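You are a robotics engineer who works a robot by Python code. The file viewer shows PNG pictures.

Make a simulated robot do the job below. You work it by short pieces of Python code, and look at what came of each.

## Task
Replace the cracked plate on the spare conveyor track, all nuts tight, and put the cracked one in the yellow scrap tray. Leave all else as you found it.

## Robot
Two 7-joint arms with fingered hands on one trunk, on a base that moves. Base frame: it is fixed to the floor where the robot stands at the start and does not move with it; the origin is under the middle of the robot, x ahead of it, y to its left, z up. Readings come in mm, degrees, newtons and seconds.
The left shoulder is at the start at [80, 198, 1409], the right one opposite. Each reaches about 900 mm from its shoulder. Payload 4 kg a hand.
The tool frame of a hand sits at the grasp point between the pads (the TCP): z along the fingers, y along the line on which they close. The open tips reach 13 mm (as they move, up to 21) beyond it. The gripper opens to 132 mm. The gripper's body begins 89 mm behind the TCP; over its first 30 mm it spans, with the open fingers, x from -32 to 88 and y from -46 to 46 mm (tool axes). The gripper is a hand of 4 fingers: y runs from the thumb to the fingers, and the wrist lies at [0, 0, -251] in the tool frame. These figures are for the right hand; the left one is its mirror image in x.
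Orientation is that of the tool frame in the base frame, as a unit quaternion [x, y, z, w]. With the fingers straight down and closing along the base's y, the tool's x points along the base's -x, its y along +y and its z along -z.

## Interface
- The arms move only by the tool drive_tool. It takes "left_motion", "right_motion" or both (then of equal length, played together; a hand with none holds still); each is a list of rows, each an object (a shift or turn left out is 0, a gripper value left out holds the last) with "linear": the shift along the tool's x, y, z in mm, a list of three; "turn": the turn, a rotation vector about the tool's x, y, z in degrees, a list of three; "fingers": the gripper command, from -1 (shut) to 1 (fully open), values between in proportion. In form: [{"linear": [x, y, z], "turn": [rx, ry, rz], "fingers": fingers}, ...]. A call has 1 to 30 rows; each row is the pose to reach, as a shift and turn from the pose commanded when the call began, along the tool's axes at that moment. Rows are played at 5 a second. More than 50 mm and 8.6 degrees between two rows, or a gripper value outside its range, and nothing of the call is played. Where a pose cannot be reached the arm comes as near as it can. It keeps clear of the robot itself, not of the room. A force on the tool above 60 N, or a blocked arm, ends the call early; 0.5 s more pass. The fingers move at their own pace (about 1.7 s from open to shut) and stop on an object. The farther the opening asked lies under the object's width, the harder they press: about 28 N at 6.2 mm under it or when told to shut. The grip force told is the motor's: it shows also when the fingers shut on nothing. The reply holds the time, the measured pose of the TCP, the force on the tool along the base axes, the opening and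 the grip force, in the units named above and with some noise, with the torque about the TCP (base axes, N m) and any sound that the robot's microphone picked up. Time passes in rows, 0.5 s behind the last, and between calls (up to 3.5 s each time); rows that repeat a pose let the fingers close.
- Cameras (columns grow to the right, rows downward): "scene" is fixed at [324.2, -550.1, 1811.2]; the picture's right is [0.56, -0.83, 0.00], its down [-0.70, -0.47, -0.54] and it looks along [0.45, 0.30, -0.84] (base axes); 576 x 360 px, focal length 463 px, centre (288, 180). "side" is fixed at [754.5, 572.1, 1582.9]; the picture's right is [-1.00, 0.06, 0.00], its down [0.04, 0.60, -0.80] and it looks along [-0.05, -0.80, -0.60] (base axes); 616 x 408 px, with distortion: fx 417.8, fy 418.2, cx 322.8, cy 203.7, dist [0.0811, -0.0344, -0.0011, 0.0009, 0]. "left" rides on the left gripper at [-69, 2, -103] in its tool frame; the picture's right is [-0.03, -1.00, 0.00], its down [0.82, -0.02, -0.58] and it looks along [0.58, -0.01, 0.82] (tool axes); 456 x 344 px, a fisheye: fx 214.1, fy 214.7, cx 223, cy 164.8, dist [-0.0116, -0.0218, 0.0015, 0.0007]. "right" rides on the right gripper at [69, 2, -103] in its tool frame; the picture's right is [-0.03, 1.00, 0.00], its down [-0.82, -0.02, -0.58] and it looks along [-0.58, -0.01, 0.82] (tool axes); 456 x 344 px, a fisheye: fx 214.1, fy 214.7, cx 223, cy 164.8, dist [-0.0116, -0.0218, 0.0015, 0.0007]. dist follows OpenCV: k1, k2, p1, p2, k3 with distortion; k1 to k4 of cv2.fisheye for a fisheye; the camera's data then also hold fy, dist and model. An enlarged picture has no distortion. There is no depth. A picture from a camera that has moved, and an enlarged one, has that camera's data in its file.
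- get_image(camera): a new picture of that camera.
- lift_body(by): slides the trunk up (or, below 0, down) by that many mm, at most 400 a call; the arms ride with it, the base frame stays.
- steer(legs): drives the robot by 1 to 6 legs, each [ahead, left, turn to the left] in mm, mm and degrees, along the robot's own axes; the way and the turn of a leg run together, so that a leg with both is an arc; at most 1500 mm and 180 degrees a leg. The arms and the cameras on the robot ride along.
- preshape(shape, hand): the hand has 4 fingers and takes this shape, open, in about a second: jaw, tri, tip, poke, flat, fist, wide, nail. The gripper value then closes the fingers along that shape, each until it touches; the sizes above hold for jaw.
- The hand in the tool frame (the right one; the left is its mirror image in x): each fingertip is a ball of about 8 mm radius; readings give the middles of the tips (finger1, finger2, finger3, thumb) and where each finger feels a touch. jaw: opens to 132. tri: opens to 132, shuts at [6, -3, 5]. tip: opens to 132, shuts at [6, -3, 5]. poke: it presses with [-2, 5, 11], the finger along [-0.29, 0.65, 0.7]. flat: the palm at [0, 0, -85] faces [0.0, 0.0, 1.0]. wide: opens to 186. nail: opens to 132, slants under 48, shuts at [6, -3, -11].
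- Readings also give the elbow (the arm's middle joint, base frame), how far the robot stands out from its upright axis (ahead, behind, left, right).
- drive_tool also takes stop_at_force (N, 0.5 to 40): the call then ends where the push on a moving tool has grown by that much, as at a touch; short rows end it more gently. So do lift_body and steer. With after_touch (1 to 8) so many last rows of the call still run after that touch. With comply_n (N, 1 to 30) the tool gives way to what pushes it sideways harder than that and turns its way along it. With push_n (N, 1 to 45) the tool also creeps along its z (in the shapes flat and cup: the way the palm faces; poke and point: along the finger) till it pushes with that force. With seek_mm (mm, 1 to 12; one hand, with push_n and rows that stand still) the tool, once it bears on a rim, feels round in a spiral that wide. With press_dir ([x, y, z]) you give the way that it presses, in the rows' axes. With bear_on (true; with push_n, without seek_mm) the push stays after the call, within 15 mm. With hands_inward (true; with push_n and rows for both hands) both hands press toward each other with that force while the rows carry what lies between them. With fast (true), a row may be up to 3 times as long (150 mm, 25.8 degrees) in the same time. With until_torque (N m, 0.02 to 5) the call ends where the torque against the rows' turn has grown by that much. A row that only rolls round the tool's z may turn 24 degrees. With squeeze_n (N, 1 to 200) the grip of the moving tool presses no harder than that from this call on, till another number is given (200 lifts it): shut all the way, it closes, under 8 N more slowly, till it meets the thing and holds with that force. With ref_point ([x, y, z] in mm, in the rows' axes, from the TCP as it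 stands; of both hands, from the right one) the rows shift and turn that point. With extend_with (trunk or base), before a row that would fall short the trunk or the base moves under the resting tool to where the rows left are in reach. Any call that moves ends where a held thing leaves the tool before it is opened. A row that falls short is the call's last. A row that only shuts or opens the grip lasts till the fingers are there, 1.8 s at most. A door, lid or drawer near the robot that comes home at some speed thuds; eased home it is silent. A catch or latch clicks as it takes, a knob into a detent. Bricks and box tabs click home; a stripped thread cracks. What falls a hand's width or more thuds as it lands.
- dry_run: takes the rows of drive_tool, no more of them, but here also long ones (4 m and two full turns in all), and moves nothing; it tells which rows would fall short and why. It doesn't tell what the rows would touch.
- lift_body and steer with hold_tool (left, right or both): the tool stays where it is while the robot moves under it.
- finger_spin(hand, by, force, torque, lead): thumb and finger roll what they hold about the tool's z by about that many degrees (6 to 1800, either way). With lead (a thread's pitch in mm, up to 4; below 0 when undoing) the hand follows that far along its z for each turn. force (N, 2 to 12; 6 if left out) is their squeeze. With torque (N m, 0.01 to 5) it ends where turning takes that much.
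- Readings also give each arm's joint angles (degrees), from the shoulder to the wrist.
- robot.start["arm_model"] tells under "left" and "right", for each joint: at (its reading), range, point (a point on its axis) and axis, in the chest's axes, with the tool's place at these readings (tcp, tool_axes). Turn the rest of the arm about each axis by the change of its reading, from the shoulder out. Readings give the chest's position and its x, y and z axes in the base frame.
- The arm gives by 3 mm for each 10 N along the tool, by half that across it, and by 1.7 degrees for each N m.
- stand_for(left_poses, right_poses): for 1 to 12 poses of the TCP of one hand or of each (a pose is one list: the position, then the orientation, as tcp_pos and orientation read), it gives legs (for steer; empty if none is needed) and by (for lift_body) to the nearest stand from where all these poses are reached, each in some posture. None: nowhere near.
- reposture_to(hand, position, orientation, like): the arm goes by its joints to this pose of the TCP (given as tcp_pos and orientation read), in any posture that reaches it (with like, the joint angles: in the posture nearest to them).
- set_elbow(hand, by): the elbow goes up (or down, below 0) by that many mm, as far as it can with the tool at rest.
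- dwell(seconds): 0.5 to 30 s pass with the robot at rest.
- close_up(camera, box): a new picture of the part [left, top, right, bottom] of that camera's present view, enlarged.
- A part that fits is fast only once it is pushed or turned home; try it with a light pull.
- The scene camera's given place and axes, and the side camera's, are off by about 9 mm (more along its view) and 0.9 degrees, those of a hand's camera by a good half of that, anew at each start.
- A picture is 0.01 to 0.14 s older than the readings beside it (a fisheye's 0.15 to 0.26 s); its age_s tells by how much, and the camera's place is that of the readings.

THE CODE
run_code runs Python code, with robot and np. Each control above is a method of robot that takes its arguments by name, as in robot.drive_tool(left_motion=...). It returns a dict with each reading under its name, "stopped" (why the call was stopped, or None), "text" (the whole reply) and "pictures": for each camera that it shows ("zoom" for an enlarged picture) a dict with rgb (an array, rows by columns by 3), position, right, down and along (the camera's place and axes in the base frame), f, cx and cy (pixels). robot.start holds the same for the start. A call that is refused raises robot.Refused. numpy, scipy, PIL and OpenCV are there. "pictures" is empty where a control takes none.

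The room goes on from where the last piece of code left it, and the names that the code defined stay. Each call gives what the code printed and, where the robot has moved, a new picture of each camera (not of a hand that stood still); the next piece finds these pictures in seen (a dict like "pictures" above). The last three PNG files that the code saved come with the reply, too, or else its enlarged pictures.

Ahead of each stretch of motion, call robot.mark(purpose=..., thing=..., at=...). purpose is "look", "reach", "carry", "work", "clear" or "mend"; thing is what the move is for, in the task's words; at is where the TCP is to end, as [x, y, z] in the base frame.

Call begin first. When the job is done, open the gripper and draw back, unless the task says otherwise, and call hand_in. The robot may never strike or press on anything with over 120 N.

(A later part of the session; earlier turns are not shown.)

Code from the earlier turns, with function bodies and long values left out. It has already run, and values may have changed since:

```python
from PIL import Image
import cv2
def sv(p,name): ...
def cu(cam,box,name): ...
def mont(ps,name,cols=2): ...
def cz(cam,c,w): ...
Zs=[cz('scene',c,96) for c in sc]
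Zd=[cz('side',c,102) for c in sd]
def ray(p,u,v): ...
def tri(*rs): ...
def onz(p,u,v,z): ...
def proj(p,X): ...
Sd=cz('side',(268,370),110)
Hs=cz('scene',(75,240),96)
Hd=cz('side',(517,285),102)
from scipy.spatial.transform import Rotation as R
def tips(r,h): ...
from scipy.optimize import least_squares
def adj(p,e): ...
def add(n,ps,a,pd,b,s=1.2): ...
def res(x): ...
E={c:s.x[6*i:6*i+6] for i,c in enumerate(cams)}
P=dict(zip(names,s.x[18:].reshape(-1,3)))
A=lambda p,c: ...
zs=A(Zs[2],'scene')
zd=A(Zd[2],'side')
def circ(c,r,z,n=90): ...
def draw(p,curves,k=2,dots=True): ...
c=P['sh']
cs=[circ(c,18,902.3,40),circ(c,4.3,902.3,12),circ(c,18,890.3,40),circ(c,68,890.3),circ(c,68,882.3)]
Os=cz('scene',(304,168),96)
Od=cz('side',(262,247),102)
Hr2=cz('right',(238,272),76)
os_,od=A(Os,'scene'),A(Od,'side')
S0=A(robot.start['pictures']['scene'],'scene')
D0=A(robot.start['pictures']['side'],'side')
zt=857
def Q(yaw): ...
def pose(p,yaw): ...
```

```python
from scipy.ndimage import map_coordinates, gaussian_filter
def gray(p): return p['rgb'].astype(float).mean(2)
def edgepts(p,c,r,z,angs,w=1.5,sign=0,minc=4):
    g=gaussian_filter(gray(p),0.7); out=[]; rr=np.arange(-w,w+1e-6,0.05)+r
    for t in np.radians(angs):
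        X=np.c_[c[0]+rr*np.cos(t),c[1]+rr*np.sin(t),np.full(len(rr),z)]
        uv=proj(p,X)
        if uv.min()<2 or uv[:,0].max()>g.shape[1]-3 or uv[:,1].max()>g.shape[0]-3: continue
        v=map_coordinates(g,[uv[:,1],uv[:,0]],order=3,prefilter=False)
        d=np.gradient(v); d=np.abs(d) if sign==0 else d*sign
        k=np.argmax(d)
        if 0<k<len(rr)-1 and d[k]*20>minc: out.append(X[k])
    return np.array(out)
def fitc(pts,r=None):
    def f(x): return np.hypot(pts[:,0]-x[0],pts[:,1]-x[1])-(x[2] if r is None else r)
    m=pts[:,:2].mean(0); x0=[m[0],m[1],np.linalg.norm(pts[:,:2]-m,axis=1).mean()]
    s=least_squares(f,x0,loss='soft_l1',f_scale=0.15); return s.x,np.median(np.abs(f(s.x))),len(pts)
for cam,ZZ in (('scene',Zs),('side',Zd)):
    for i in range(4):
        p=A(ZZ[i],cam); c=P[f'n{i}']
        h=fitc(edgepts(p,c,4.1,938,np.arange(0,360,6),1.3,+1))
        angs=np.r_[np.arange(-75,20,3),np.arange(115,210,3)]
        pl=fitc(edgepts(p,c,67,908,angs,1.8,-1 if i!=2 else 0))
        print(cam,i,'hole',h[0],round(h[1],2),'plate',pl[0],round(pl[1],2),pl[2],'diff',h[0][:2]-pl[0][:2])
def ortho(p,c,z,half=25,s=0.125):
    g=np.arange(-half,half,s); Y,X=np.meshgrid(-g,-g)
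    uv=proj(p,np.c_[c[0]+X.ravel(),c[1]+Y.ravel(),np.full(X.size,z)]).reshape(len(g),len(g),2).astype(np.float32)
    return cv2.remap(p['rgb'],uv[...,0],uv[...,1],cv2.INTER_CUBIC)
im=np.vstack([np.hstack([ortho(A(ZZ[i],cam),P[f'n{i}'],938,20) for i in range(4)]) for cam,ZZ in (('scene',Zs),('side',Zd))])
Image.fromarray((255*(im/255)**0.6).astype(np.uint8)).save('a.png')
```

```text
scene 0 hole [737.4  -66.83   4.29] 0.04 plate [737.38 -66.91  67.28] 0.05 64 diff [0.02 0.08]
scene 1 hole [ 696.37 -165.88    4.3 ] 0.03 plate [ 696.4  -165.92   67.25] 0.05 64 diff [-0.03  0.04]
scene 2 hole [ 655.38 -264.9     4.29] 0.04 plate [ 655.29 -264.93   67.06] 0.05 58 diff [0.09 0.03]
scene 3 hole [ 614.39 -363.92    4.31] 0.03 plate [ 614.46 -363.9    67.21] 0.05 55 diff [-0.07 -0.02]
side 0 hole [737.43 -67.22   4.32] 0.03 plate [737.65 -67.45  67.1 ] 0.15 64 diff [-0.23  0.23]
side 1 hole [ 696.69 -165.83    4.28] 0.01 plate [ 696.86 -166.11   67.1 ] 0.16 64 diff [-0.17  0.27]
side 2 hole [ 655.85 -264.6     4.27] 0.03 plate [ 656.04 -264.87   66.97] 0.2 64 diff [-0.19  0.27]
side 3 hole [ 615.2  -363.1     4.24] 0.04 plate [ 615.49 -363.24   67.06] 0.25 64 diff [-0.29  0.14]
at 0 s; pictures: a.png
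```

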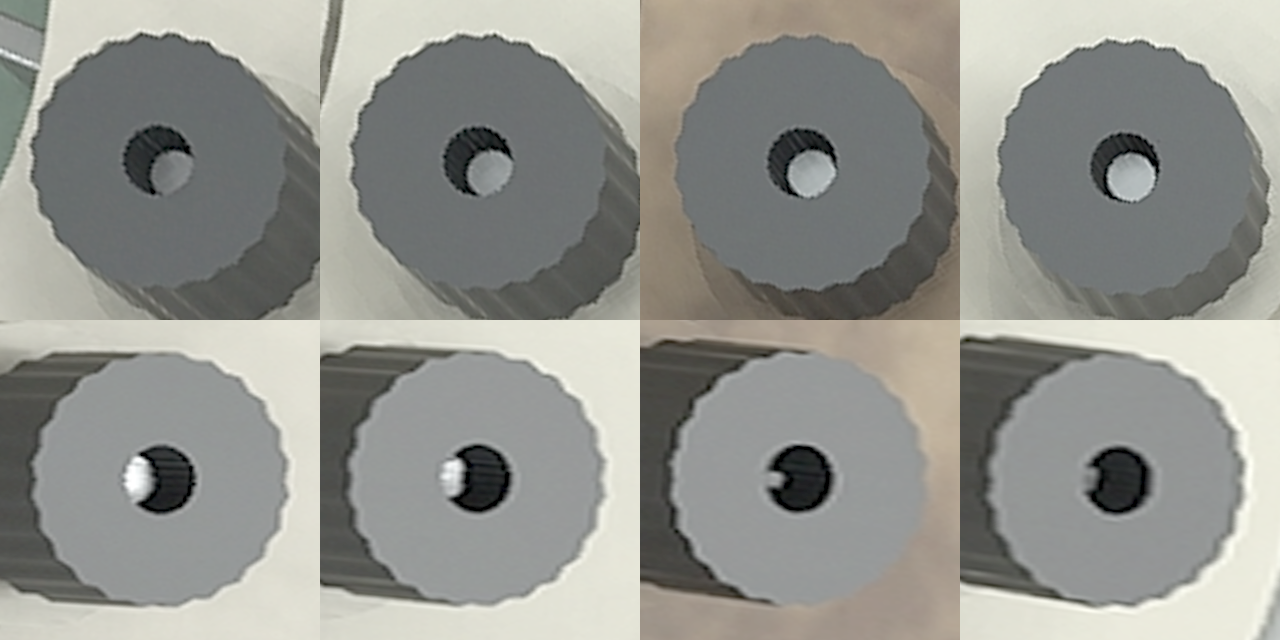

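```python
L0=robot.start['pictures']['left']; R0=robot.start['pictures']['right']
X,e=tri(ray(D0,494,394),ray(L0,261,111)); print('led',X,e)
print('base front',onz(L0,228,83,X[2]-30),onz(L0,178,130,X[2]),onz(L0,280,130,X[2]))
NUT=np.array([655.6,-264.8,938]); SP=P['sh'].copy(); TR=np.mean([P[f'tr{j}'] for j in range(4)],0); print(TR)
for yl in (-22,-67,-112,23):
    a=robot.stand_for(right_poses=[pose([655,-265,935],-22),pose([655,-265,1000],-22)],
      left_poses=[pose([655,-265,918],yl),pose([655,-265,990],yl),pose([TR[0],TR[1],880],yl),pose([TR[0],TR[1],960],yl),pose([825,137,900],yl),pose([825,137,990],yl)])
    print(yl,a['text'])
AM=robot.start['arm_model']
def fk(h,q):
    m=AM[h]; T=np.eye(4); pts=[]
    for p,ax,a0,a in zip(m['point'],m['axis'],m['at'],q):
        p=np.array(p);ax=np.array(ax)/np.linalg.norm(ax)
        pts.append((T@np.r_[p,1])[:3])
        Rm=R.from_rotvec(ax*np.radians(a-a0)).as_matrix(); M=np.eye(4);M[:3,:3]=Rm;M[:3,3]=p-Rm@p; T=T@M
    return (T@np.r_[m['tcp'],1])[:3], T[:3,:3]@np.array(m['tool_axes']).T, np.array(pts)
def ik(h,p,Rm,q0):
    lo,hi=np.array(AM[h]['range']).T
    def f(q):
        a,b,_=fk(h,q); return np.r_[a-p,R.from_matrix(b@Rm.T).as_rotvec()*300,(q-q0)*0.01]
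    s=least_squares(f,np.clip(q0,lo+1,hi-1),bounds=(lo,hi)); return s.x,np.linalg.norm(s.fun[:6])
def chest(p,yaw,st): # st = x,y,heading,chest z
    Rz=R.from_euler('z',-st[2],degrees=True)
    return Rz.apply(np.array(p)-[st[0],st[1],st[3]]),(Rz*R.from_quat(Q(yaw))).as_matrix()
hd=-24.5;U=np.array([np.cos(np.radians(hd)),np.sin(np.radians(hd))]);V=np.array([-U[1],U[0]])
for uu,vv,zc in [(220,200,1350),(260,200,1350),(260,200,1408)]:
    xy=U*uu+V*vv; st=[xy[0],xy[1],hd,zc]; print(st)
    for yl in(-22,-67,-112):
        q=np.array(AM['left']['at'])
        for nm,p in [('crack',[655,-265,918]),('tray',[TR[0],TR[1],880]),('spare',[825,137,900])]:
            q,e=ik('left',*chest(p,yl,st),q); print('  L',yl,nm,q.round(),round(e,1))
    for yr in (-22,23,68):
        q,e=ik('right',*chest([655,-265,937],yr,st),np.array(AM['right']['at'])); print('  R',yr,q.round(),round(e,1))
```

```text
led [ 148.17 -132.08  256.08] [5.2, 5.2]
base front [250.05  10.68 226.08] [ 44.57 224.29 256.08] [  58.37 -227.31  256.08]
[1067.8   -46.91  894.83]
-22 legs: None
by: None
-67 legs: None
by: None
-112 legs: None
by: None
23 legs: None
by: None
[np.float64(283.1301281240873), np.float64(90.75974079093605), -24.5, 1350]
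  L -22 crack [-42.  30.  25.  47. 134. 128. -91.] 0.0
  L -22 tray [   0.   71.  -12.   19.  156.   84. -112.] 62.7
  L -22 spare [  10.   84.  -26.    2.  152.   93. -125.] 142.8
  L -67 crack [ -42.   29.   28.   45.  135.  127. -136.] 0.0
  L -67 tray [   0.   71.  -12.   19.  156.   84. -157.] 62.7
  L -67 spare [  10.   84.  -26.    2.  152.   93. -170.] 142.8
  L -112 crack [ -42.   25.   52.   15.  143.  112. -172.] 0.0
  L -112 tray [  -6.   87.  -26.    2.  151.   60. -172.] 110.0
  L -112 spare [  -4.   79.  -26.    2.  141.   79. -172.] 199.0
  R -22 [  -4.  -11.   58.   67.   63. -151.  -26.] 0.0
  R 23 [  -4.   -7.   49.   74.   69. -159.  -64.] 0.0
  R 68 [  -4.   -4.   44.   78.   74. -164. -104.] 0.0
[np.float64(319.52857895914906), np.float64(74.17201108468649), -24.5, 1350]
  L -22 crack [-45.  22.  30.  54. 130. 135. -93.] 0.0
  L -22 tray [   0.   71.  -12.   19.  154.   88. -113.] 32.6
  L -22 spare [  11.   83.  -26.    2.  151.   95. -127.] 170.2
  L -67 crack [ -45.   20.   35.   50.  131.  133. -136.] 0.0
  L -67 tray [   0.   71.  -12.   19.  154.   88. -158.] 32.6
  L -67 spare [  11.   83.  -26.    2.  151.   95. -172.] 170.3
  L -112 crack [ -45.   14.   60.   22.  140.  118. -172.] 0.0
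  L -112 tray [  -6.   87.  -26.    2.  150.   63. -172.] 95.5
  L -112 spare [  -5.   77.  -26.    2.  140.   81. -172.] 221.6
  R -22 [  -4.  -22.   64.   73.   64. -153.  -24.] 0.0
  R 23 [  -4.  -17.   55.   80.   72. -162.  -61.] 0.0
  R 68 [  -4.  -16.   53.   81.   74. -164. -104.] 0.0
[np.float64(319.52857895914906), np.float64(74.17201108468649), -24.5, 1408]
  L -22 crack [-45.  23.  25.  50. 139. 120. -84.] 0.0
  L -22 tray [   0.   66.  -12.   19.  157.   80. -110.] 49.5
  L -22 spare [  11.   77.  -26.    2.  156.   84. -123.] 148.9
  L -67 crack [ -45.   22.   27.   48.  139.  119. -128.] 0.0
  L -67 tray [   0.   66.  -12.   19.  157.   80. -155.] 49.5
  L -67 spare [  11.   77.  -26.    2.  156.   84. -168.] 148.9
  L -112 crack [ -45.   20.   32.   44.  140.  118. -172.] 0.0
  L -112 tray [  -5.   82.  -26.    2.  153.   57. -172.] 94.6
  L -112 spare [  -4.   72.  -26.    2.  143.   72. -172.] 191.2
  R -22 [  -4.  -18.   50.   77.   54. -140.  -35.] 0.0
  R 23 [  -4.  -14.   43.   82.   57. -143.  -77.] 0.0
  R 68 [  -4.  -11.   35.   87.   59. -147. -119.] 0.0
at 0 s; pictures: scene, side
```

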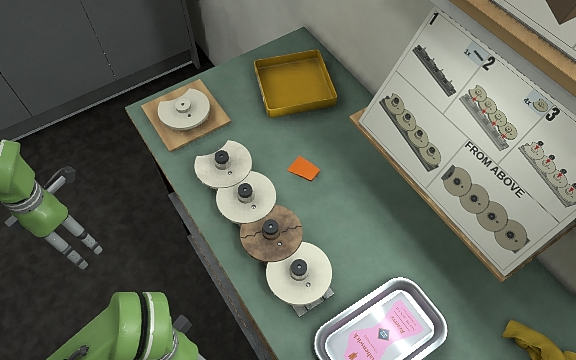

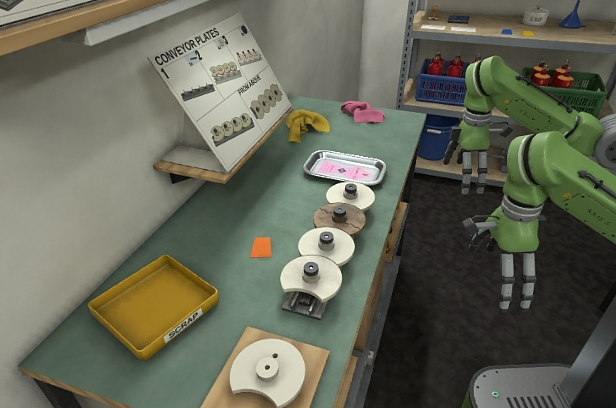

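```python
Fd=robot.close_up(camera='side',box=[250,150,520,408])['pictures']['zoom']; mont([Fd],'a.png',1)
Fr=robot.close_up(camera='right',box=[40,30,380,250])['pictures']['zoom']; 
Image.fromarray(cv2.resize((255*(Fr['rgb']/255)**0.7).astype(np.uint8),None,fx=2,fy=2,interpolation=cv2.INTER_CUBIC)).save('b.png')
Fl=robot.close_up(camera='left',box=[240,0,456,170])['pictures']['zoom']; 
Image.fromarray(cv2.resize((255*(Fl['rgb']/255)**0.7).astype(np.uint8),None,fx=2,fy=2,interpolation=cv2.INTER_CUBIC)).save('c.png')
for yl in (-22,):
    a=robot.stand_for(left_poses=[pose([TR[0],TR[1],880],yl),pose([TR[0],TR[1],960],yl)]); print(a['text'])
    a=robot.stand_for(left_poses=[pose([TR[0],TR[1],880],yl),pose([TR[0],TR[1],960],yl),pose([825,137,900],yl),pose([655,-265,918],yl)]); print(a['text'])
```

```text
legs: [[375.0, 150.0, 0.0], [0.0, 0.0, -90.0]]
by: -200.0
legs: [[375.0, 150.0, 0.0], [0.0, 0.0, -90.0]]
by: -100.0
at 0 s; pictures: scene, side, a.png, b.png, c.png
```

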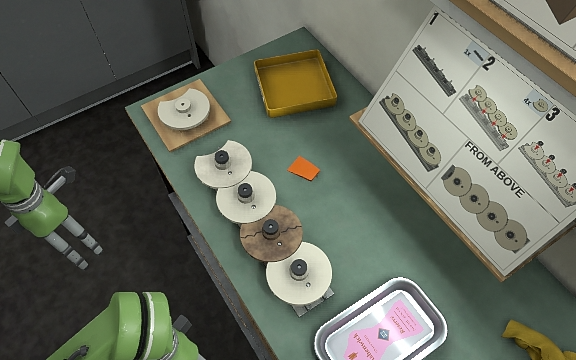

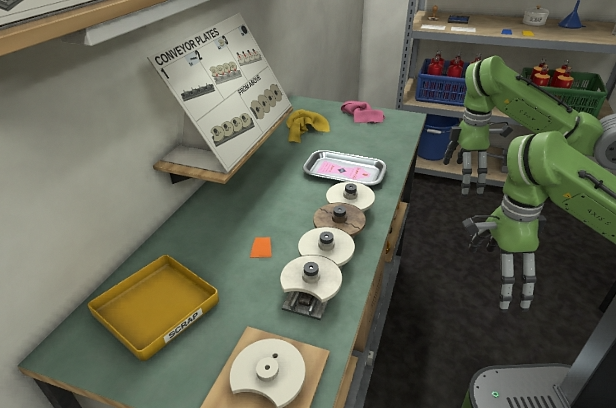

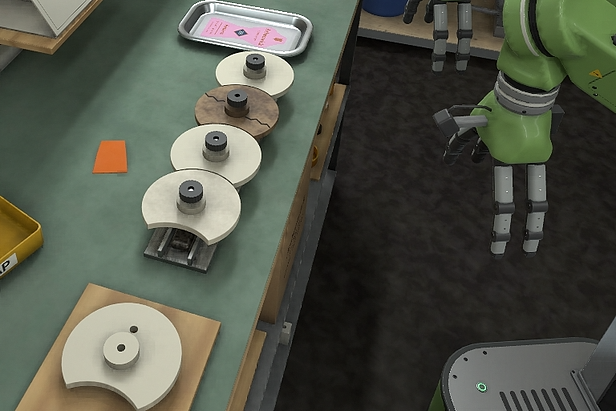

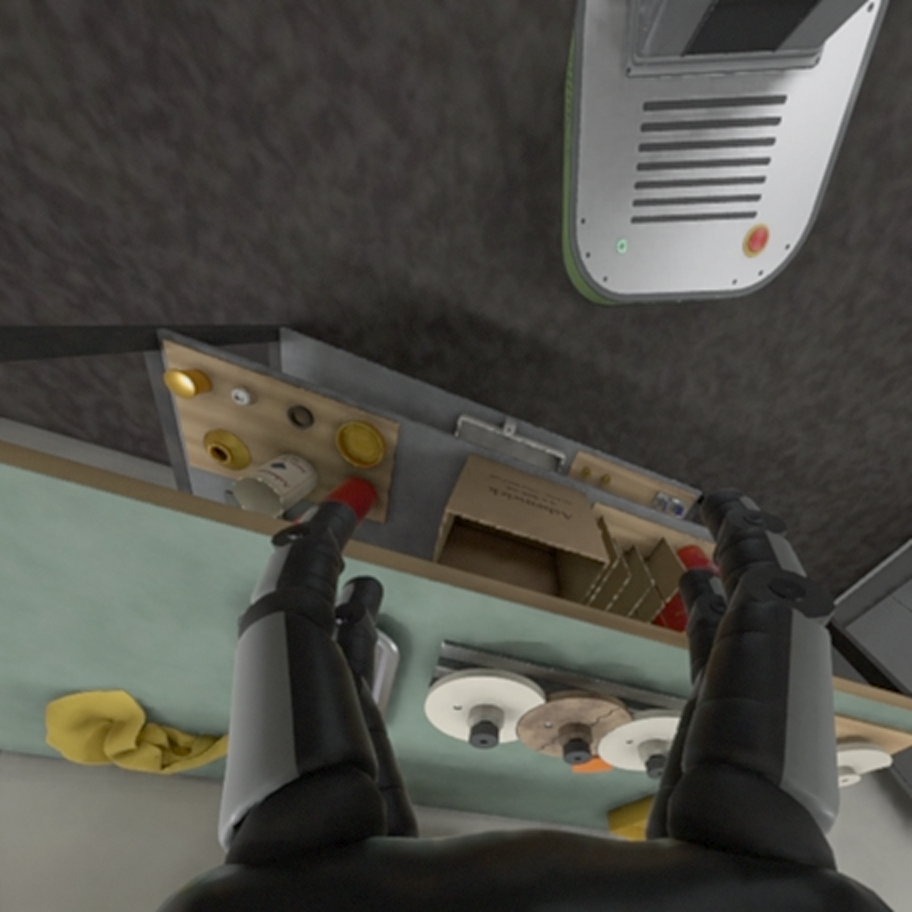

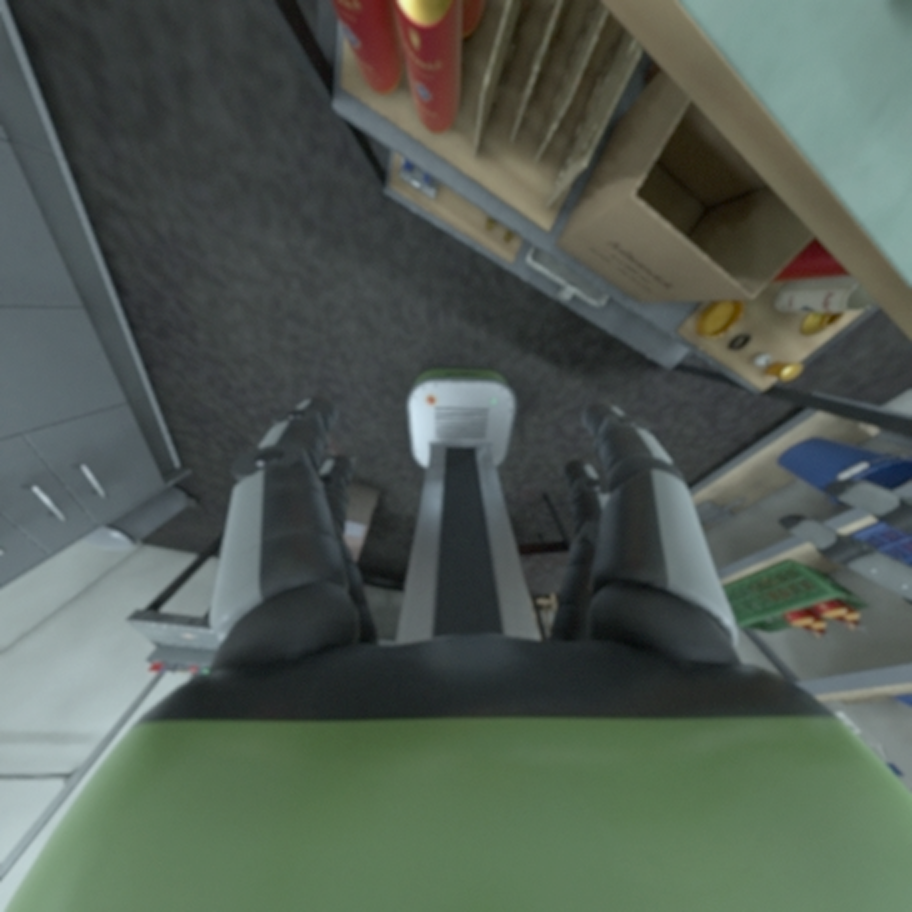

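```python
for nm,a,b in [('low',(283,329),(668,368)),('up',(160,330),(760,392)),('latch',(510,424),(567,297))]:
    X,e=tri(ray(Fr,a[0]/2,a[1]/2),ray(Fl,b[0]/2,b[1]/2)); print(nm,X,e,'u',X[:2]@U,'v',X[:2]@V)
X,e=tri(ray(Fr,255,212),ray(A(Fd,'side'),287,330));print(X,e,X[:2]@U)
print('base',[onz(Fr,a/2,b/2,256) for a,b in [(680,297),(600,290),(572,240),(770,280),(812,230),(622,245)]],[onz(Fr,a/2,b/2,180) for a,b in [(680,303),(595,302),(563,250)]])
for hh,uu,vv,zc in [(-24.5,270,220,1308),(-24.5,270,220,1258),(-35,260,230,1308),(-45,260,260,1308),(-45,260,260,1358),(-55,260,280,1358)]:
    xy=U*uu+V*vv; st=[xy[0],xy[1],hh,zc]; print(np.round(st))
    for yl in(-22,):
        for nm,p in [('crack',[655,-265,918]),('crackup',[655,-265,990]),('tray',[TR[0]-8,TR[1]+4,880]),('spare',[825,137,900])]:
            q,e=ik('left',*chest(p,yl,st),np.array([-20,20,30,60,130,135,-100.])); print('  L',yl,nm,q.round(),round(e,1))
    for yr in (-22,):
        q,e=ik('right',*chest([655,-265,937],yr,st),np.array(AM['right']['at'])); print('  R',yr,q.round(),round(e,1))
```

```text
low [ 264.23 -917.86  104.08] [13.6, 13.6] u 621.0683688535914 v -725.6395466609407
up [ 264.99 -917.4   442.42] [4.9, 4.9] u 621.5717725618694 v -724.905550646761
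latch [ 497.89 -361.63  158.21] [9.1, 9.1] u 603.0252743443737 v -122.59929117106641
[ 509.48 -366.63  139.08] [1.6, 1.6] 615.6430904302085
base [array([241.48,  -0.85, 256.  ]), array([ 226.08, -164.43,  256.  ]), array([ 150.62, -224.61,  256.  ]), array([219.2 , 171.04, 256.  ]), array([148.58, 220.08, 256.  ]), array([ 160.06, -129.57,  256.  ])] [array([249.76,  29.68, 180.  ]), array([ 243.06, -160.31,  180.  ]), array([ 154.78, -234.84,  180.  ])]
[ 337.   88.  -24. 1308.]
  L -22 crack [-47.  24.  33.  54. 123. 144. -97.] 0.0
  L -22 crackup [ -47.   23.   52.   41.  114.  155. -106.] 0.0
  L -22 tray [  -2.   74.  -12.   19.  151.   96. -115.] 8.7
  L -22 spare [   8.  -31.   73.   70.  119.  149. -156.] 0.0
  R -22 [  -1.  -30.   80.   67.   70. -160.  -21.] 0.0
[ 337.   88.  -24. 1258.]
  L -22 crack [ -47.   23.   45.   46.  116.  153. -104.] 0.0
  L -22 crackup [ -47.   24.   64.   28.  111.  159. -109.] 0.0
  L -22 tray [  -2.   75.   -8.   21.  147.  106. -119.] 0.1
  L -22 spare [   8.  -37.   92.   60.  116.  153. -160.] 0.0
  R -22 [  -1.  -34.   95.   57.   74. -164.  -17.] 5.3
[ 332.  101.  -35. 1308.]
  L -22 crack [-38.  17.  39.  57. 120. 148. -99.] 0.0
  L -22 crackup [ -38.   15.   60.   41.  112.  157. -107.] 0.0
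  L -22 tray [  10.   56.    5.   30.  144.  110. -122.] 0.0
  L -22 spare [  20.  -37.   75.   75.  119.  149. -159.] 0.0
  R -22 [ -12.  -15.   72.   60.   70. -159.  -22.] 0.0
[ 344.  129.  -45. 1308.]
  L -22 crack [-31.  14.  42.  58. 118. 150. -98.] 0.0
  L -22 crackup [ -31.   11.   65.   41.  111.  159. -105.] 0.0
  L -22 tray [  19.   41.   17.   40.  138.  121. -127.] 0.0
  L -22 spare [  30.  -44.   76.   82.  118.  150. -159.] 0.0
  R -22 [ -18.   -4.   63.   57.   69. -158.  -26.] 0.0
[ 344.  129.  -45. 1358.]
  L -22 crack [-31.  16.  30.  63. 126. 140. -89.] 0.0
  L -22 crackup [ -31.   12.   49.   54.  115.  154. -101.] 0.0
  L -22 tray [  19.   44.    9.   36.  145.  109. -121.] 0.0
  L -22 spare [  30.  -35.   56.   90.  123.  144. -154.] 0.0
  R -22 [ -18.   -1.   49.   64.   60. -147.  -35.] 0.0
[ 353.  147.  -55. 1358.]
  L -22 crack [-23.  10.  33.  67. 124. 143. -90.] 0.0
  L -22 crackup [ -23.    6.   55.   55.  113.  156. -101.] 0.0
  L -22 tray [  29.   34.   17.   44.  141.  117. -125.] 0.0
  L -22 spare [  42.  -40.   56.   95.  123.  143. -156.] 0.0
  R -22 [ -26.   10.   42.   59.   56. -143.  -41.] 0.0
at 0 s; pictures: none, as the robot has not moved
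```

```python
Wd=robot.close_up(camera='side',box=[0,0,300,200])['pictures']['zoom']; mont([Wd],'a.png',1)
Ws=robot.close_up(camera='scene',box=[330,0,576,154])['pictures']['zoom']; mont([Ws],'b.png',1)
def uz(p,uv):
    o,d=ray(p,*uv); return np.array([o[:2]@U,o[2]]),np.array([d[:2]@U,d[2]])
def edge(a,b):
    (o1,d1),(o2,d2)=a,b; t=np.linalg.solve(np.c_[d1,-d2],o2-o1); return o1+d1*t[0]
print('upper shelf',edge(uz(D0,(0,52)),uz(S0,(576,100))),edge(uz(D0,(100,20)),uz(S0,(470,12))))
for hh,uu,vv,zc in [(-42,265,255,1408),(-45,270,260,1408),(-42,265,255,1350)]:
    xy=U*uu+V*vv; st=[xy[0],xy[1],hh,zc]; print(np.round(st))
    for yl in(-22,):
        for nm,p in [('crack',[655,-265,918]),('crackup',[655,-265,990]),('tray',[TR[0]-5,TR[1]+2,880]),('spare',[825,137,900])]:
            q,e=ik('left',*chest(p,yl,st),np.array([-20,20,30,60,130,135,-100.])); print('  L',yl,nm,q.round(),round(e,1))
    for yr in (-22,-42):
        q,e=ik('right',*chest([655,-265,937],yr,st),np.array(AM['right']['at'])); print('  R',yr,q.round(),round(e,1))
```

```text
upper shelf [ 958.61 1429.82] [ 961.46 1430.35]
[ 347.  122.  -42. 1408.]
  L -22 crack [-34.  18.  22.  61. 135. 127. -80.] 0.0
  L -22 crackup [-34.  16.  34.  61. 123. 144. -93.] 0.0
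  L -22 tray [  16.   65.  -12.   19.  155.   85. -110.] 1.3
  L -22 spare [  26.  -28.   40.   93.  130.  134. -146.] 0.0
  R -22 [ -16.   -4.   43.   68.   51. -136.  -43.] 0.0
  R -42 [ -16.   -5.   46.   66.   51. -135.  -24.] 0.0
[ 354.  125.  -45. 1408.]
  L -22 crack [-32.  16.  24.  63. 134. 128. -80.] 0.0
  L -22 crackup [-32.  13.  36.  63. 122. 146. -93.] 0.0
  L -22 tray [  19.   49.    2.   30.  151.   97. -115.] 0.0
  L -22 spare [  30.  -30.   40.   95.  130.  134. -147.] 0.0
  R -22 [ -18.   -2.   42.   67.   51. -136.  -44.] 0.0
  R -42 [ -18.   -3.   45.   65.   50. -135.  -25.] 0.0
[ 347.  122.  -42. 1350.]
  L -22 crack [-34.  17.  31.  62. 125. 141. -90.] 0.0
  L -22 crackup [ -34.   13.   50.   52.  114.  154. -101.] 0.0
  L -22 tray [  15.   47.    8.   34.  145.  109. -120.] 0.0
  L -22 spare [  26.  -36.   59.   88.  122.  145. -154.] 0.0
  R -22 [ -16.   -6.   54.   66.   62. -151.  -32.] 0.0
  R -42 [ -16.   -7.   57.   63.   60. -148.  -14.] 0.0
at 0 s; pictures: a.png, b.png
```

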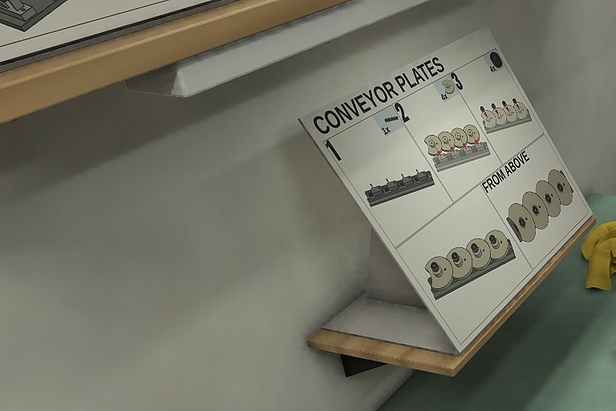

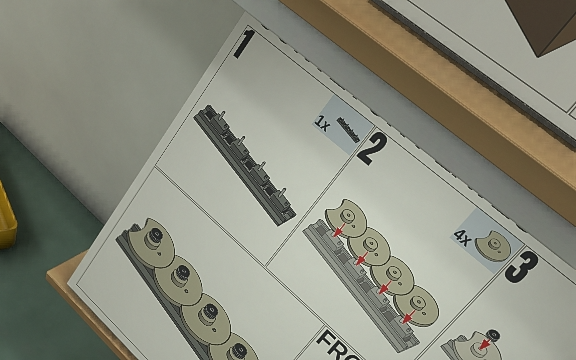

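```python
cu('side',[0,0,102,68],'a.png');cu('scene',[470,0,576,70],'b.png')
```

```text
at 0 s; pictures: a.png, b.png
```

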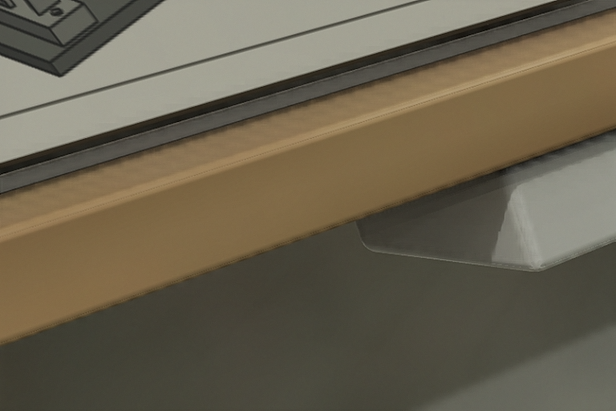

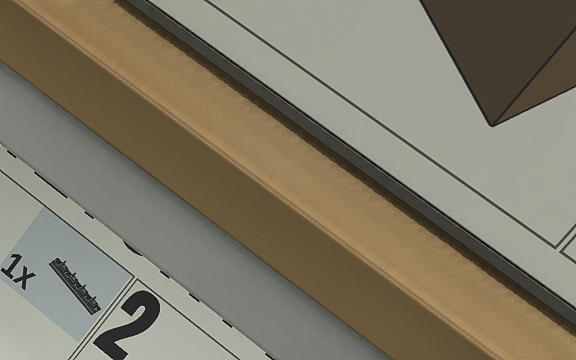

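```python
th=-48.; xy=U*268+V*265; x0,y0,h0=robot.start['robot x, y, heading']
Dv=xy-np.array([x0,y0]); a=np.radians(th-h0)
W=R.from_euler('z',-a/2-np.radians(h0)).apply([*Dv,0])*(a/2)/np.sin(a/2); print(xy,W)
le=np.r_[xy,0]+R.from_euler('z',th,degrees=True).apply([337,-311,993])
robot.mark(purpose='reach',thing='nut on the cracked plate',at=[float(v) for v in le])
r=robot.steer(legs=[[float(W[0]),float(W[1]),float(th-h0)]]); print(r['text'])
```

```text
[353.76 130.  ] [275.41 273.24   0.  ]
t: 2.8
left_tcp_pos: [632.0, -129.2, 993.2]
left_orientation: [0.41, 0.912, 0.001, 0.0]
left_contact_force: [-0.5, 0.3, -0.4]
left_ft_torque: [0.0, 0.0, -0.01]
left_finger_gap: 131.9
left_grasp_force: 0.1
left_shape: jaw
left_fingertips: [[-17.5, 74.2, 4.6], [17.6, 73.6, 5.1], [17.8, -73.9, 4.8], [-17.5, -74.1, 4.2]]
left_joint angles: [-28.4, -24.8, 61.3, 79.7, 111.8, 157.4, -129.8]
left_elbow: [570.3, 152.4, 1141.8]
right_tcp_pos: [343.2, -319.8, 992.4]
right_orientation: [0.409, 0.913, 0.001, 0.0]
right_contact_force: [0.3, 0.1, 0.1]
right_ft_torque: [0.03, 0.0, 0.01]
right_finger_gap: 132.0
right_grasp_force: 0.0
right_shape: jaw
right_fingertips: [[18.1, 73.9, 4.8], [-18.2, 73.6, 5.4], [-18.1, -73.7, 5.2], [17.7, -73.4, 4.7]]
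right_joint angles: [23.9, -40.4, 63.9, 93.1, 69.0, -158.3, -44.9]
right_elbow: [255.8, -44.9, 1138.1]
trunk travel left (down, up): [-818.0, 22.0]
robot x, y, heading: [350.9, 140.2, -48.3]
stands out: [480.0, 275.0, 306.0, 396.0]
chest position: [350.8, 137.0, 1408.0]
chest axes: [[0.6656, -0.7463, 0.0003], [0.7463, 0.6656, 0.0018], [-0.0015, -0.001, 1.0]]
at 3 s; pictures: scene, right, left, side
```

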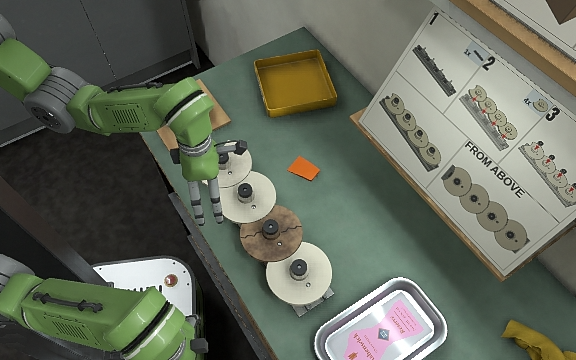

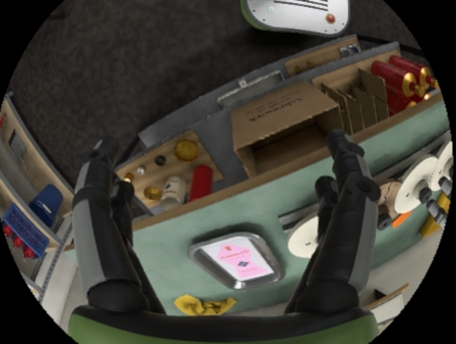

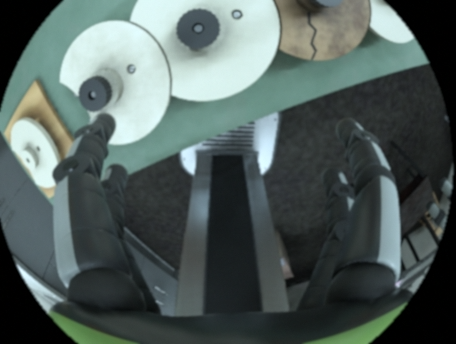

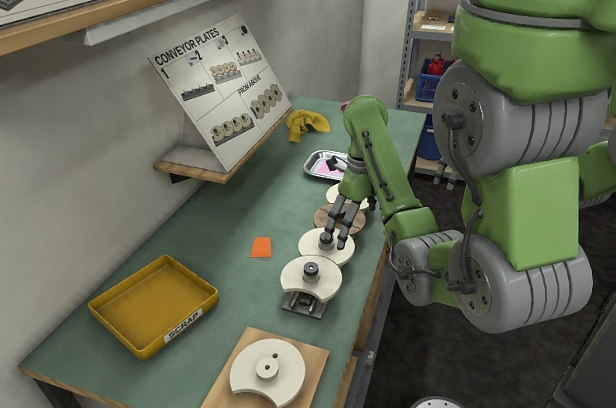

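```python
def cw(cam,X,w):
    p=robot.get_image(camera=cam)['pictures'][cam]
    if cam in E and cam!='right': p=A(p,cam)
    c=proj(p,X)[0]; H,Wd_=p['rgb'].shape[:2]
    h=w*(H/Wd_) if cam in('scene','side') else w
    c=np.clip(c,[w/2,h/2],[Wd_-w/2,H-h/2])
    z=robot.close_up(camera=cam,box=[float(c[0]-w/2),float(c[1]-h/2),float(c[0]+w/2),float(c[1]+h/2)])['pictures']['zoom']
    return z
def show(ims,name,g=0.75):
    H=max(i.shape[0] for i in ims)
    im=np.hstack([np.pad(i,((0,H-i.shape[0]),(0,0),(0,0))) for i in ims])
    Image.fromarray((255*(im/255)**g).astype(np.uint8)).save(name)
NP=[np.array([737.4,-67.0,938]),np.array([696.5,-165.9,938]),np.array([655.6,-264.8,938]),np.array([614.8,-363.6,938])]
l1=cw('left',NP[1],110); l0=cw('left',NP[0],90); lr=r
show([draw(l1,[circ(NP[1],4.3,938,16),circ(NP[1],16,938,40)],1),draw(l0,[circ(NP[0],4.3,938,16),circ(NP[0],16,938,40)],1)],'a.png')
for p,c in((l1,NP[1]),(l0,NP[0])): print({k:v for k,v in p.items() if k!='rgb'})
```

```text
{'position': array([ 680.5, -179.1, 1096.1]), 'right': array([-0.73, -0.68, -0.  ]), 'down': array([-0.56,  0.59,  0.58]), 'along': array([-0.39,  0.42, -0.82]), 'f': 558.6, 'cx': 337.8, 'cy': 602.3, 'age_s': 0.194}
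{'position': array([ 680.5, -179.1, 1096.1]), 'right': array([-0.73, -0.68, -0.  ]), 'down': array([-0.56,  0.59,  0.58]), 'along': array([-0.39,  0.42, -0.82]), 'f': 492.0, 'cx': 675.7, 'cy': 458.5, 'age_s': 0.194}
at 3 s; pictures: a.png
```

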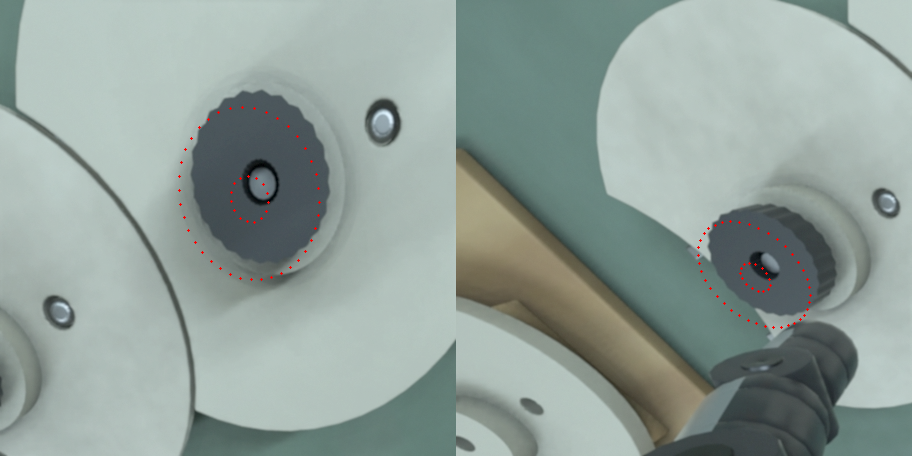

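```python
HOBS=[] # hand, pic, name, uv
HOBS+=[('left',l1,'n1',(260.5,181.5)),('left',l1,'p1',(383,122)),('left',l1,'p0',(59,312.5)),('left',l0,'n0',(764.5-456,264.5)),('left',l0,'p0',(886-456,203))]
print(onz(l1,260.5,181.5,938),onz(l0,308.5,264.5,938),onz(l1,383,122,908),onz(l1,59,312.5,908))
def ball(X,p,rad=8):
    d=X-p['position'];d/=np.linalg.norm(d);a=np.cross(d,[0,0,1.]);a/=np.linalg.norm(a);b=np.cross(d,a)
    t=np.linspace(0,2*np.pi,24)[:,None]; return X+rad*(np.cos(t)*a+np.sin(t)*b)
tl=tips(r,'left')
a1=A(cw('scene',tl.mean(0),96),'scene'); a2=A(cw('side',tl.mean(0),102),'side')
show([draw(a1,[ball(t,a1) for t in tl])],'a.png');show([draw(a2,[ball(t,a2) for t in tl])],'b.png')
tl0=tips(robot.start,'left'); a3=A(Hs,'scene');a4=A(Hd,'side')
show([draw(a3,[ball(t,a3) for t in tl0],1),draw(a4,[ball(t,a4) for t in tl0],1)],'c.png')
```

```text
[ 696.67 -170.24  938.  ] [736.64 -72.97 938.  ] [ 684.48 -199.62  908.  ] [ 724.3  -102.09  908.  ]
at 3 s; pictures: a.png, b.png, c.png
```

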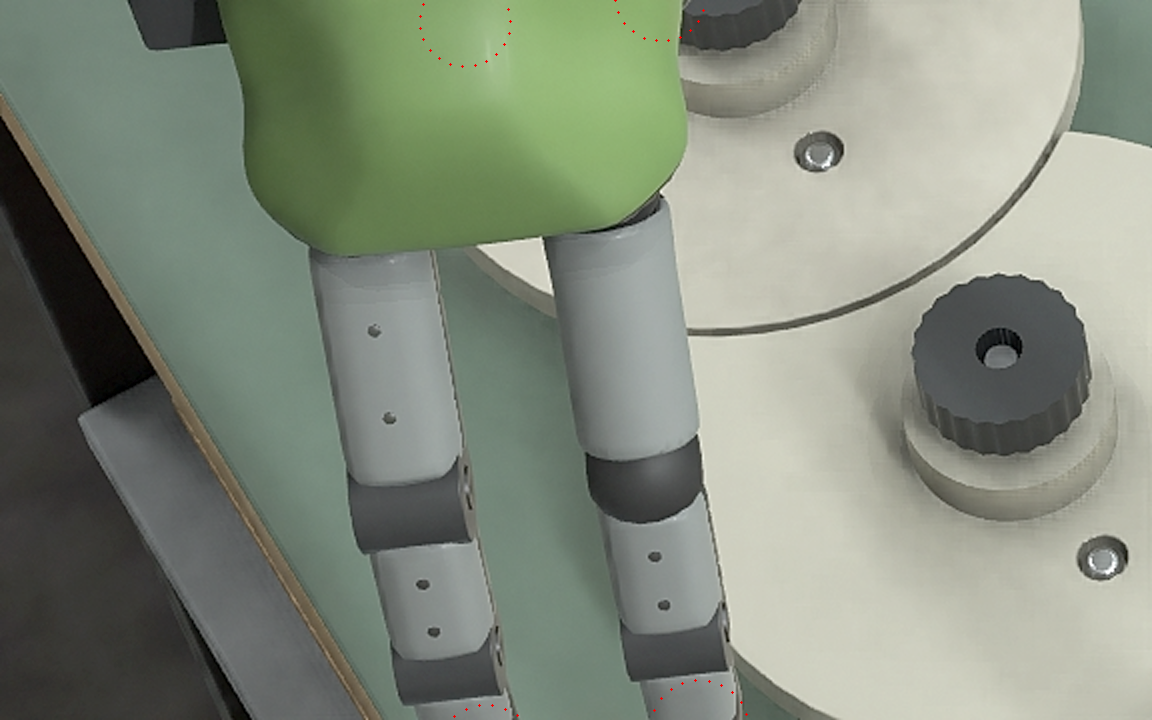

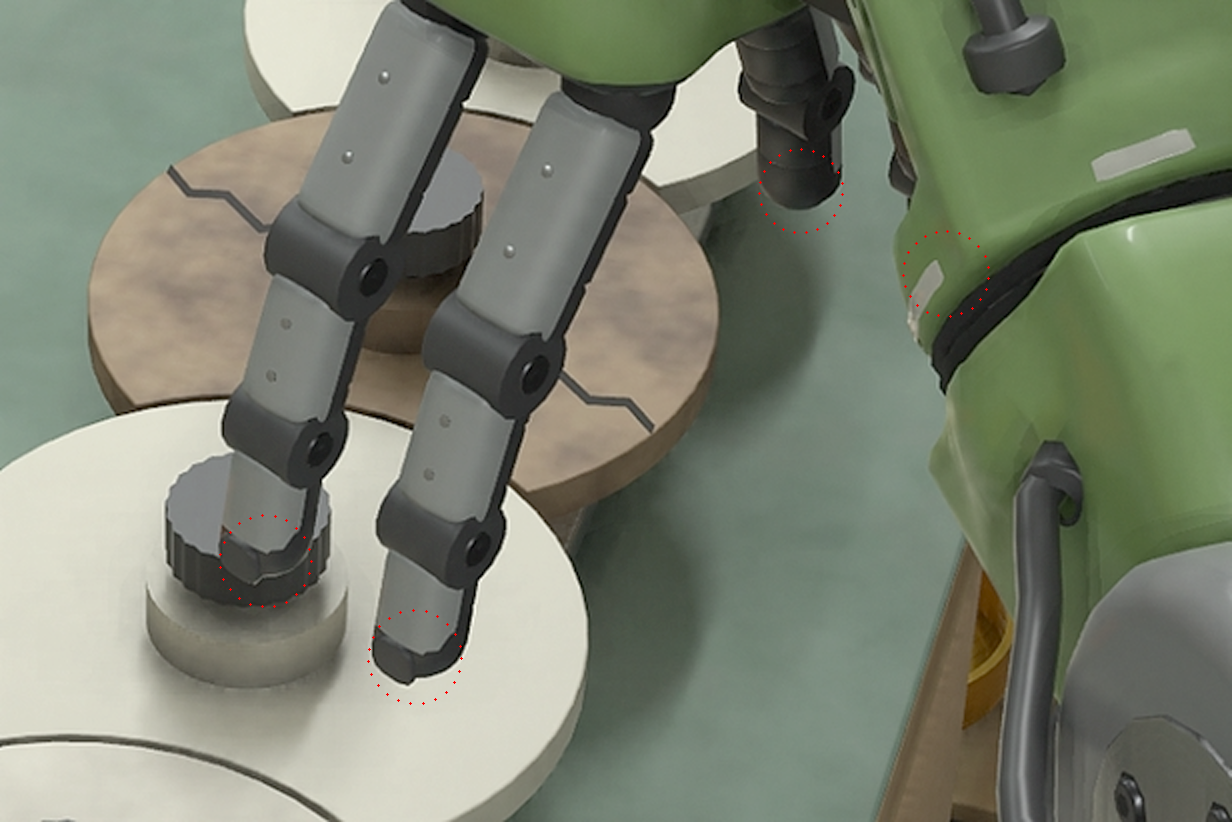

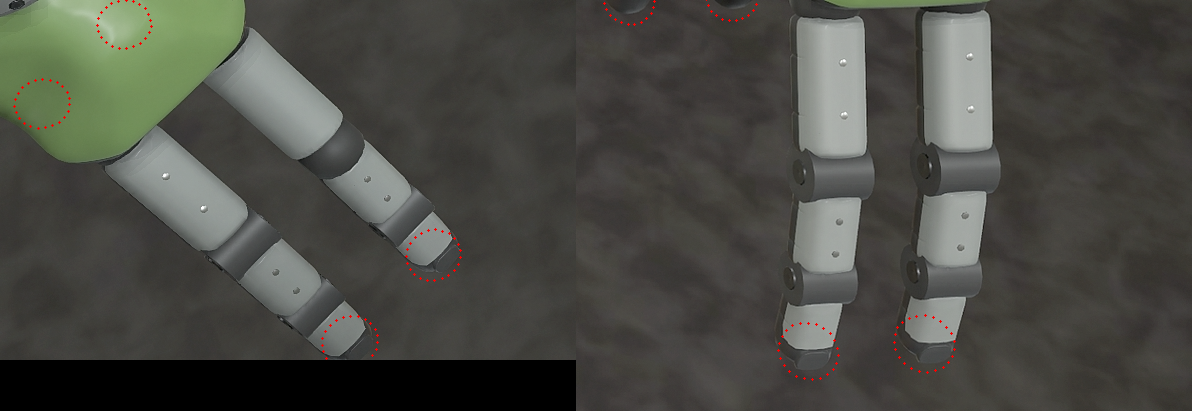

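```python
from scipy.spatial.transform import Slerp
from scipy.interpolate import CubicSpline
TOBS=[('side',cw('side',tl.mean(0),102),tl.copy())]
last=r
def cur(h): return np.array(last[h+'_tcp_pos'],float),R.from_quat(last[h+'_orientation'])
def fg(gap): return float(np.clip(gap/66-1,-1,1))
def RY(yaw): return R.from_quat(Q(yaw))
def path(h,pts,Rend=None,n=None,f=None,vmax=42,hold=0,start=None,ease=True):
    p0,R0_=cur(h) if start is None else start
    Pp=np.array([p0]+[np.array(p,float) for p in pts]); d=np.r_[0,np.cumsum(np.linalg.norm(np.diff(Pp,axis=0),axis=1)+1e-6)]
    cs=CubicSpline(d,Pp,bc_type='natural') if len(Pp)>2 else (lambda s:Pp[0]+(Pp[1]-Pp[0])*s/d[-1])
    rv=np.zeros(3) if Rend is None else (R0_.inv()*Rend).as_rotvec(degrees=True)
    if n is None: n=int(max(2,np.ceil(1.5*max(d[-1]/vmax,np.linalg.norm(rv)/7.5))))
    rows=[]
    for k in range(1,n+1):
        t=k/n; s=t*t*(3-2*t) if ease else t
        row={'linear':[float(v) for v in R0_.inv().apply(cs(s*d[-1])-p0)],'turn':[float(v) for v in rv*s]}
        if f is not None: row['fingers']=float(f if np.isscalar(f) else f[0]+(f[1]-f[0])*min(1,t*1.3))
        rows.append(row)
    return rows+[dict(rows[-1]) for _ in range(hold)]
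def brief(r,hs=('left','right')):
    print('t',r['t'],'stopped',r['stopped'])
    for h in hs:
        Rm=R.from_quat(r[h+'_orientation']); e=(Rm*R.from_quat([0,1,0,0]).inv()).as_euler('xyz',degrees=True)
        print(h,r[h+'_tcp_pos'],'rpy',e,'F',r[h+'_contact_force'],'T',r[h+'_ft_torque'],'gap',r[h+'_finger_gap'],'grip',r[h+'_grasp_force'],'\n   tips',r[h+'_fingertips'],'q',r[h+'_joint angles'])
    ex=[l for l in r['text'].split('\n') if not any(l.startswith(k) for k in('t:','left_tcp','right_tcp','left_ori','right_ori','left_contact_f','right_contact_f','left_ft','right_ft','left_finger_g','right_finger_g','left_fingertips','right_fingertips','left_grasp','right_grasp','left_shape','right_shape','left_joint','right_joint','left_elbow','right_elbow','trunk','robot x','stands','chest'))]
    print(ex)
def go(**k):
    global last
    last=robot.drive_tool(**k); return last
YR=-48.
tgt=np.array([655.6,-265.5,990])-RY(YR).apply([6,-3,0])
robot.mark(purpose='reach',thing='nut on the cracked plate',at=[float(v) for v in tgt])
last=robot.preshape(shape='tip',hand='right'); brief(last,['right'])
rr=path('right',[tgt],RY(YR),n=12,f=(1,fg(56)))
rl=path('left',[[737,-62,1000]],RY(-22.4),n=12,f=(1,fg(62)))
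print(robot.dry_run(left_motion=rl,right_motion=rr)['text'])
```

```text
t 3.7 stopped None
right [345.6, -321.7, 991.3] rpy [ -0.05   0.1  -48.26] F [0.6, -0.4, 0.3] T [-0.01, 0.0, 0.01] gap 132.0 grip 0.1 
   tips [[18.1, 73.9, 4.8], [-18.2, 73.6, 5.4], [-18.1, -73.7, 5.2], [17.7, -73.4, 4.7]] q [23.9, -40.3, 63.8, 93.0, 69.0, -158.3, -44.9]
[]
every row is in reach
left fingertips at the last pose, as now bent (base frame): [[781.0, 1.0, 996.0], [748.0, 14.0, 996.0], [691.0, -123.0, 997.0], [725.0, -136.0, 996.0]]
right fingertips at the last pose, as now bent (base frame): [[704.0, -203.0, 988.0], [728.0, -230.0, 988.0], [618.0, -329.0, 987.0], [594.0, -302.0, 987.0]]
at 4 s; pictures: scene, side, 067_zoom.png
```

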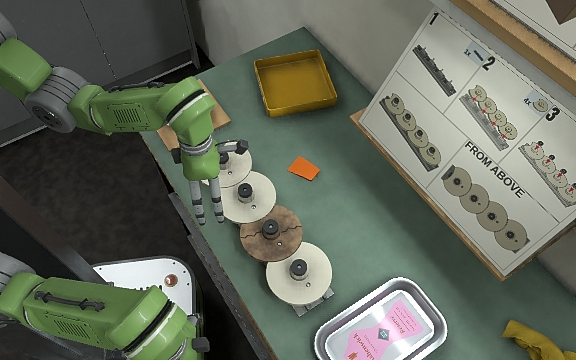

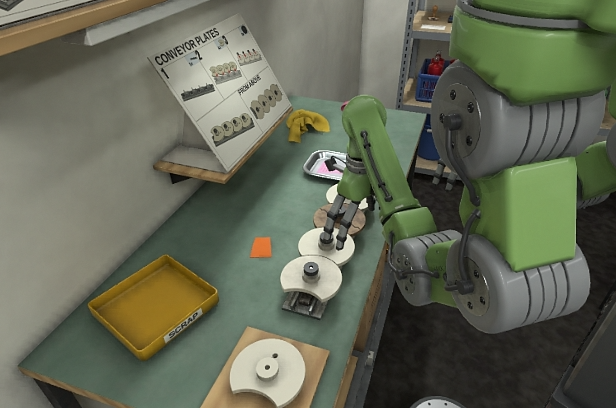

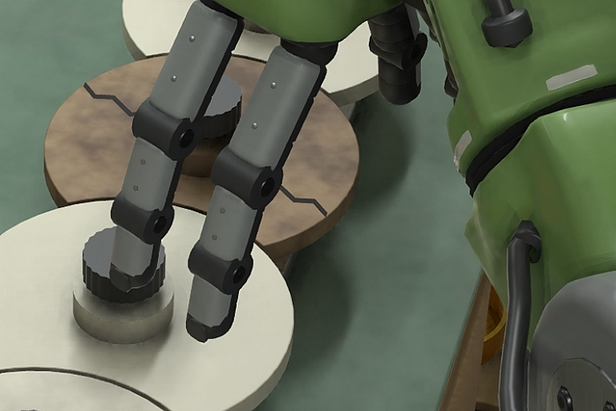

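```python
l1b=cw('left',NP[1],110); print(l1b['position'],l1['position'])
go(left_motion=rl,right_motion=rr); brief(last)
r1=cw('right',NP[2],150); l2=cw('left',NP[0],110); l3=cw('left',NP[2],70)
tt=tips(last,'right')
show([draw(r1,[circ(NP[2],4.3,938,16),circ(NP[2],16,938,40)]+[ball(t,r1) for t in tt],2)],'a.png')
show([draw(l2,[circ(NP[0],4.3,938,16),circ(NP[0],16,938,40)],1),draw(l3,[circ(NP[2],4.3,938,16),circ(NP[2],16,938,40)]+[ball(t,l3) for t in tt],1),draw(l1b,[circ(NP[1],4.3,938,16)],1)],'b.png')
```

```text
[ 682.4 -178.7 1094.6] [ 680.5 -179.1 1096.1]
t 7.2 stopped None
left [735.5, -61.3, 1000.5] rpy [ -0.2    0.43 -22.01] F [-0.2, 0.8, 0.4] T [0.03, -0.02, -0.01] gap 61.5 grip 0.1 
   tips [[-18.3, 38.8, 6.2], [18.7, 38.9, 6.8], [18.1, -38.8, 5.4], [-18.0, -39.2, 4.9]] q [-7.7, -31.6, 65.5, 82.7, 111.1, 158.6, -125.2]
right [662.9, -268.0, 992.3] rpy [ -0.05   0.1  -48.26] F [-0.1, -0.7, -0.1] T [-0.02, 0.0, 0.0] gap 55.5 grip 0.0 
   tips [[17.9, 36.0, 4.7], [-17.8, 35.4, 4.7], [-18.1, -35.3, 5.0], [18.5, -36.0, 5.3]] q [-20.3, -1.8, 58.3, 52.2, 53.6, -139.6, -16.1]
["left joints allow a turn about the tool's z of: [60.0, -300.0]", "right joints allow a turn about the tool's z of: [200.0, -170.0]"]
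at 7 s; pictures: scene, right, left, side, a.png, b.png
```

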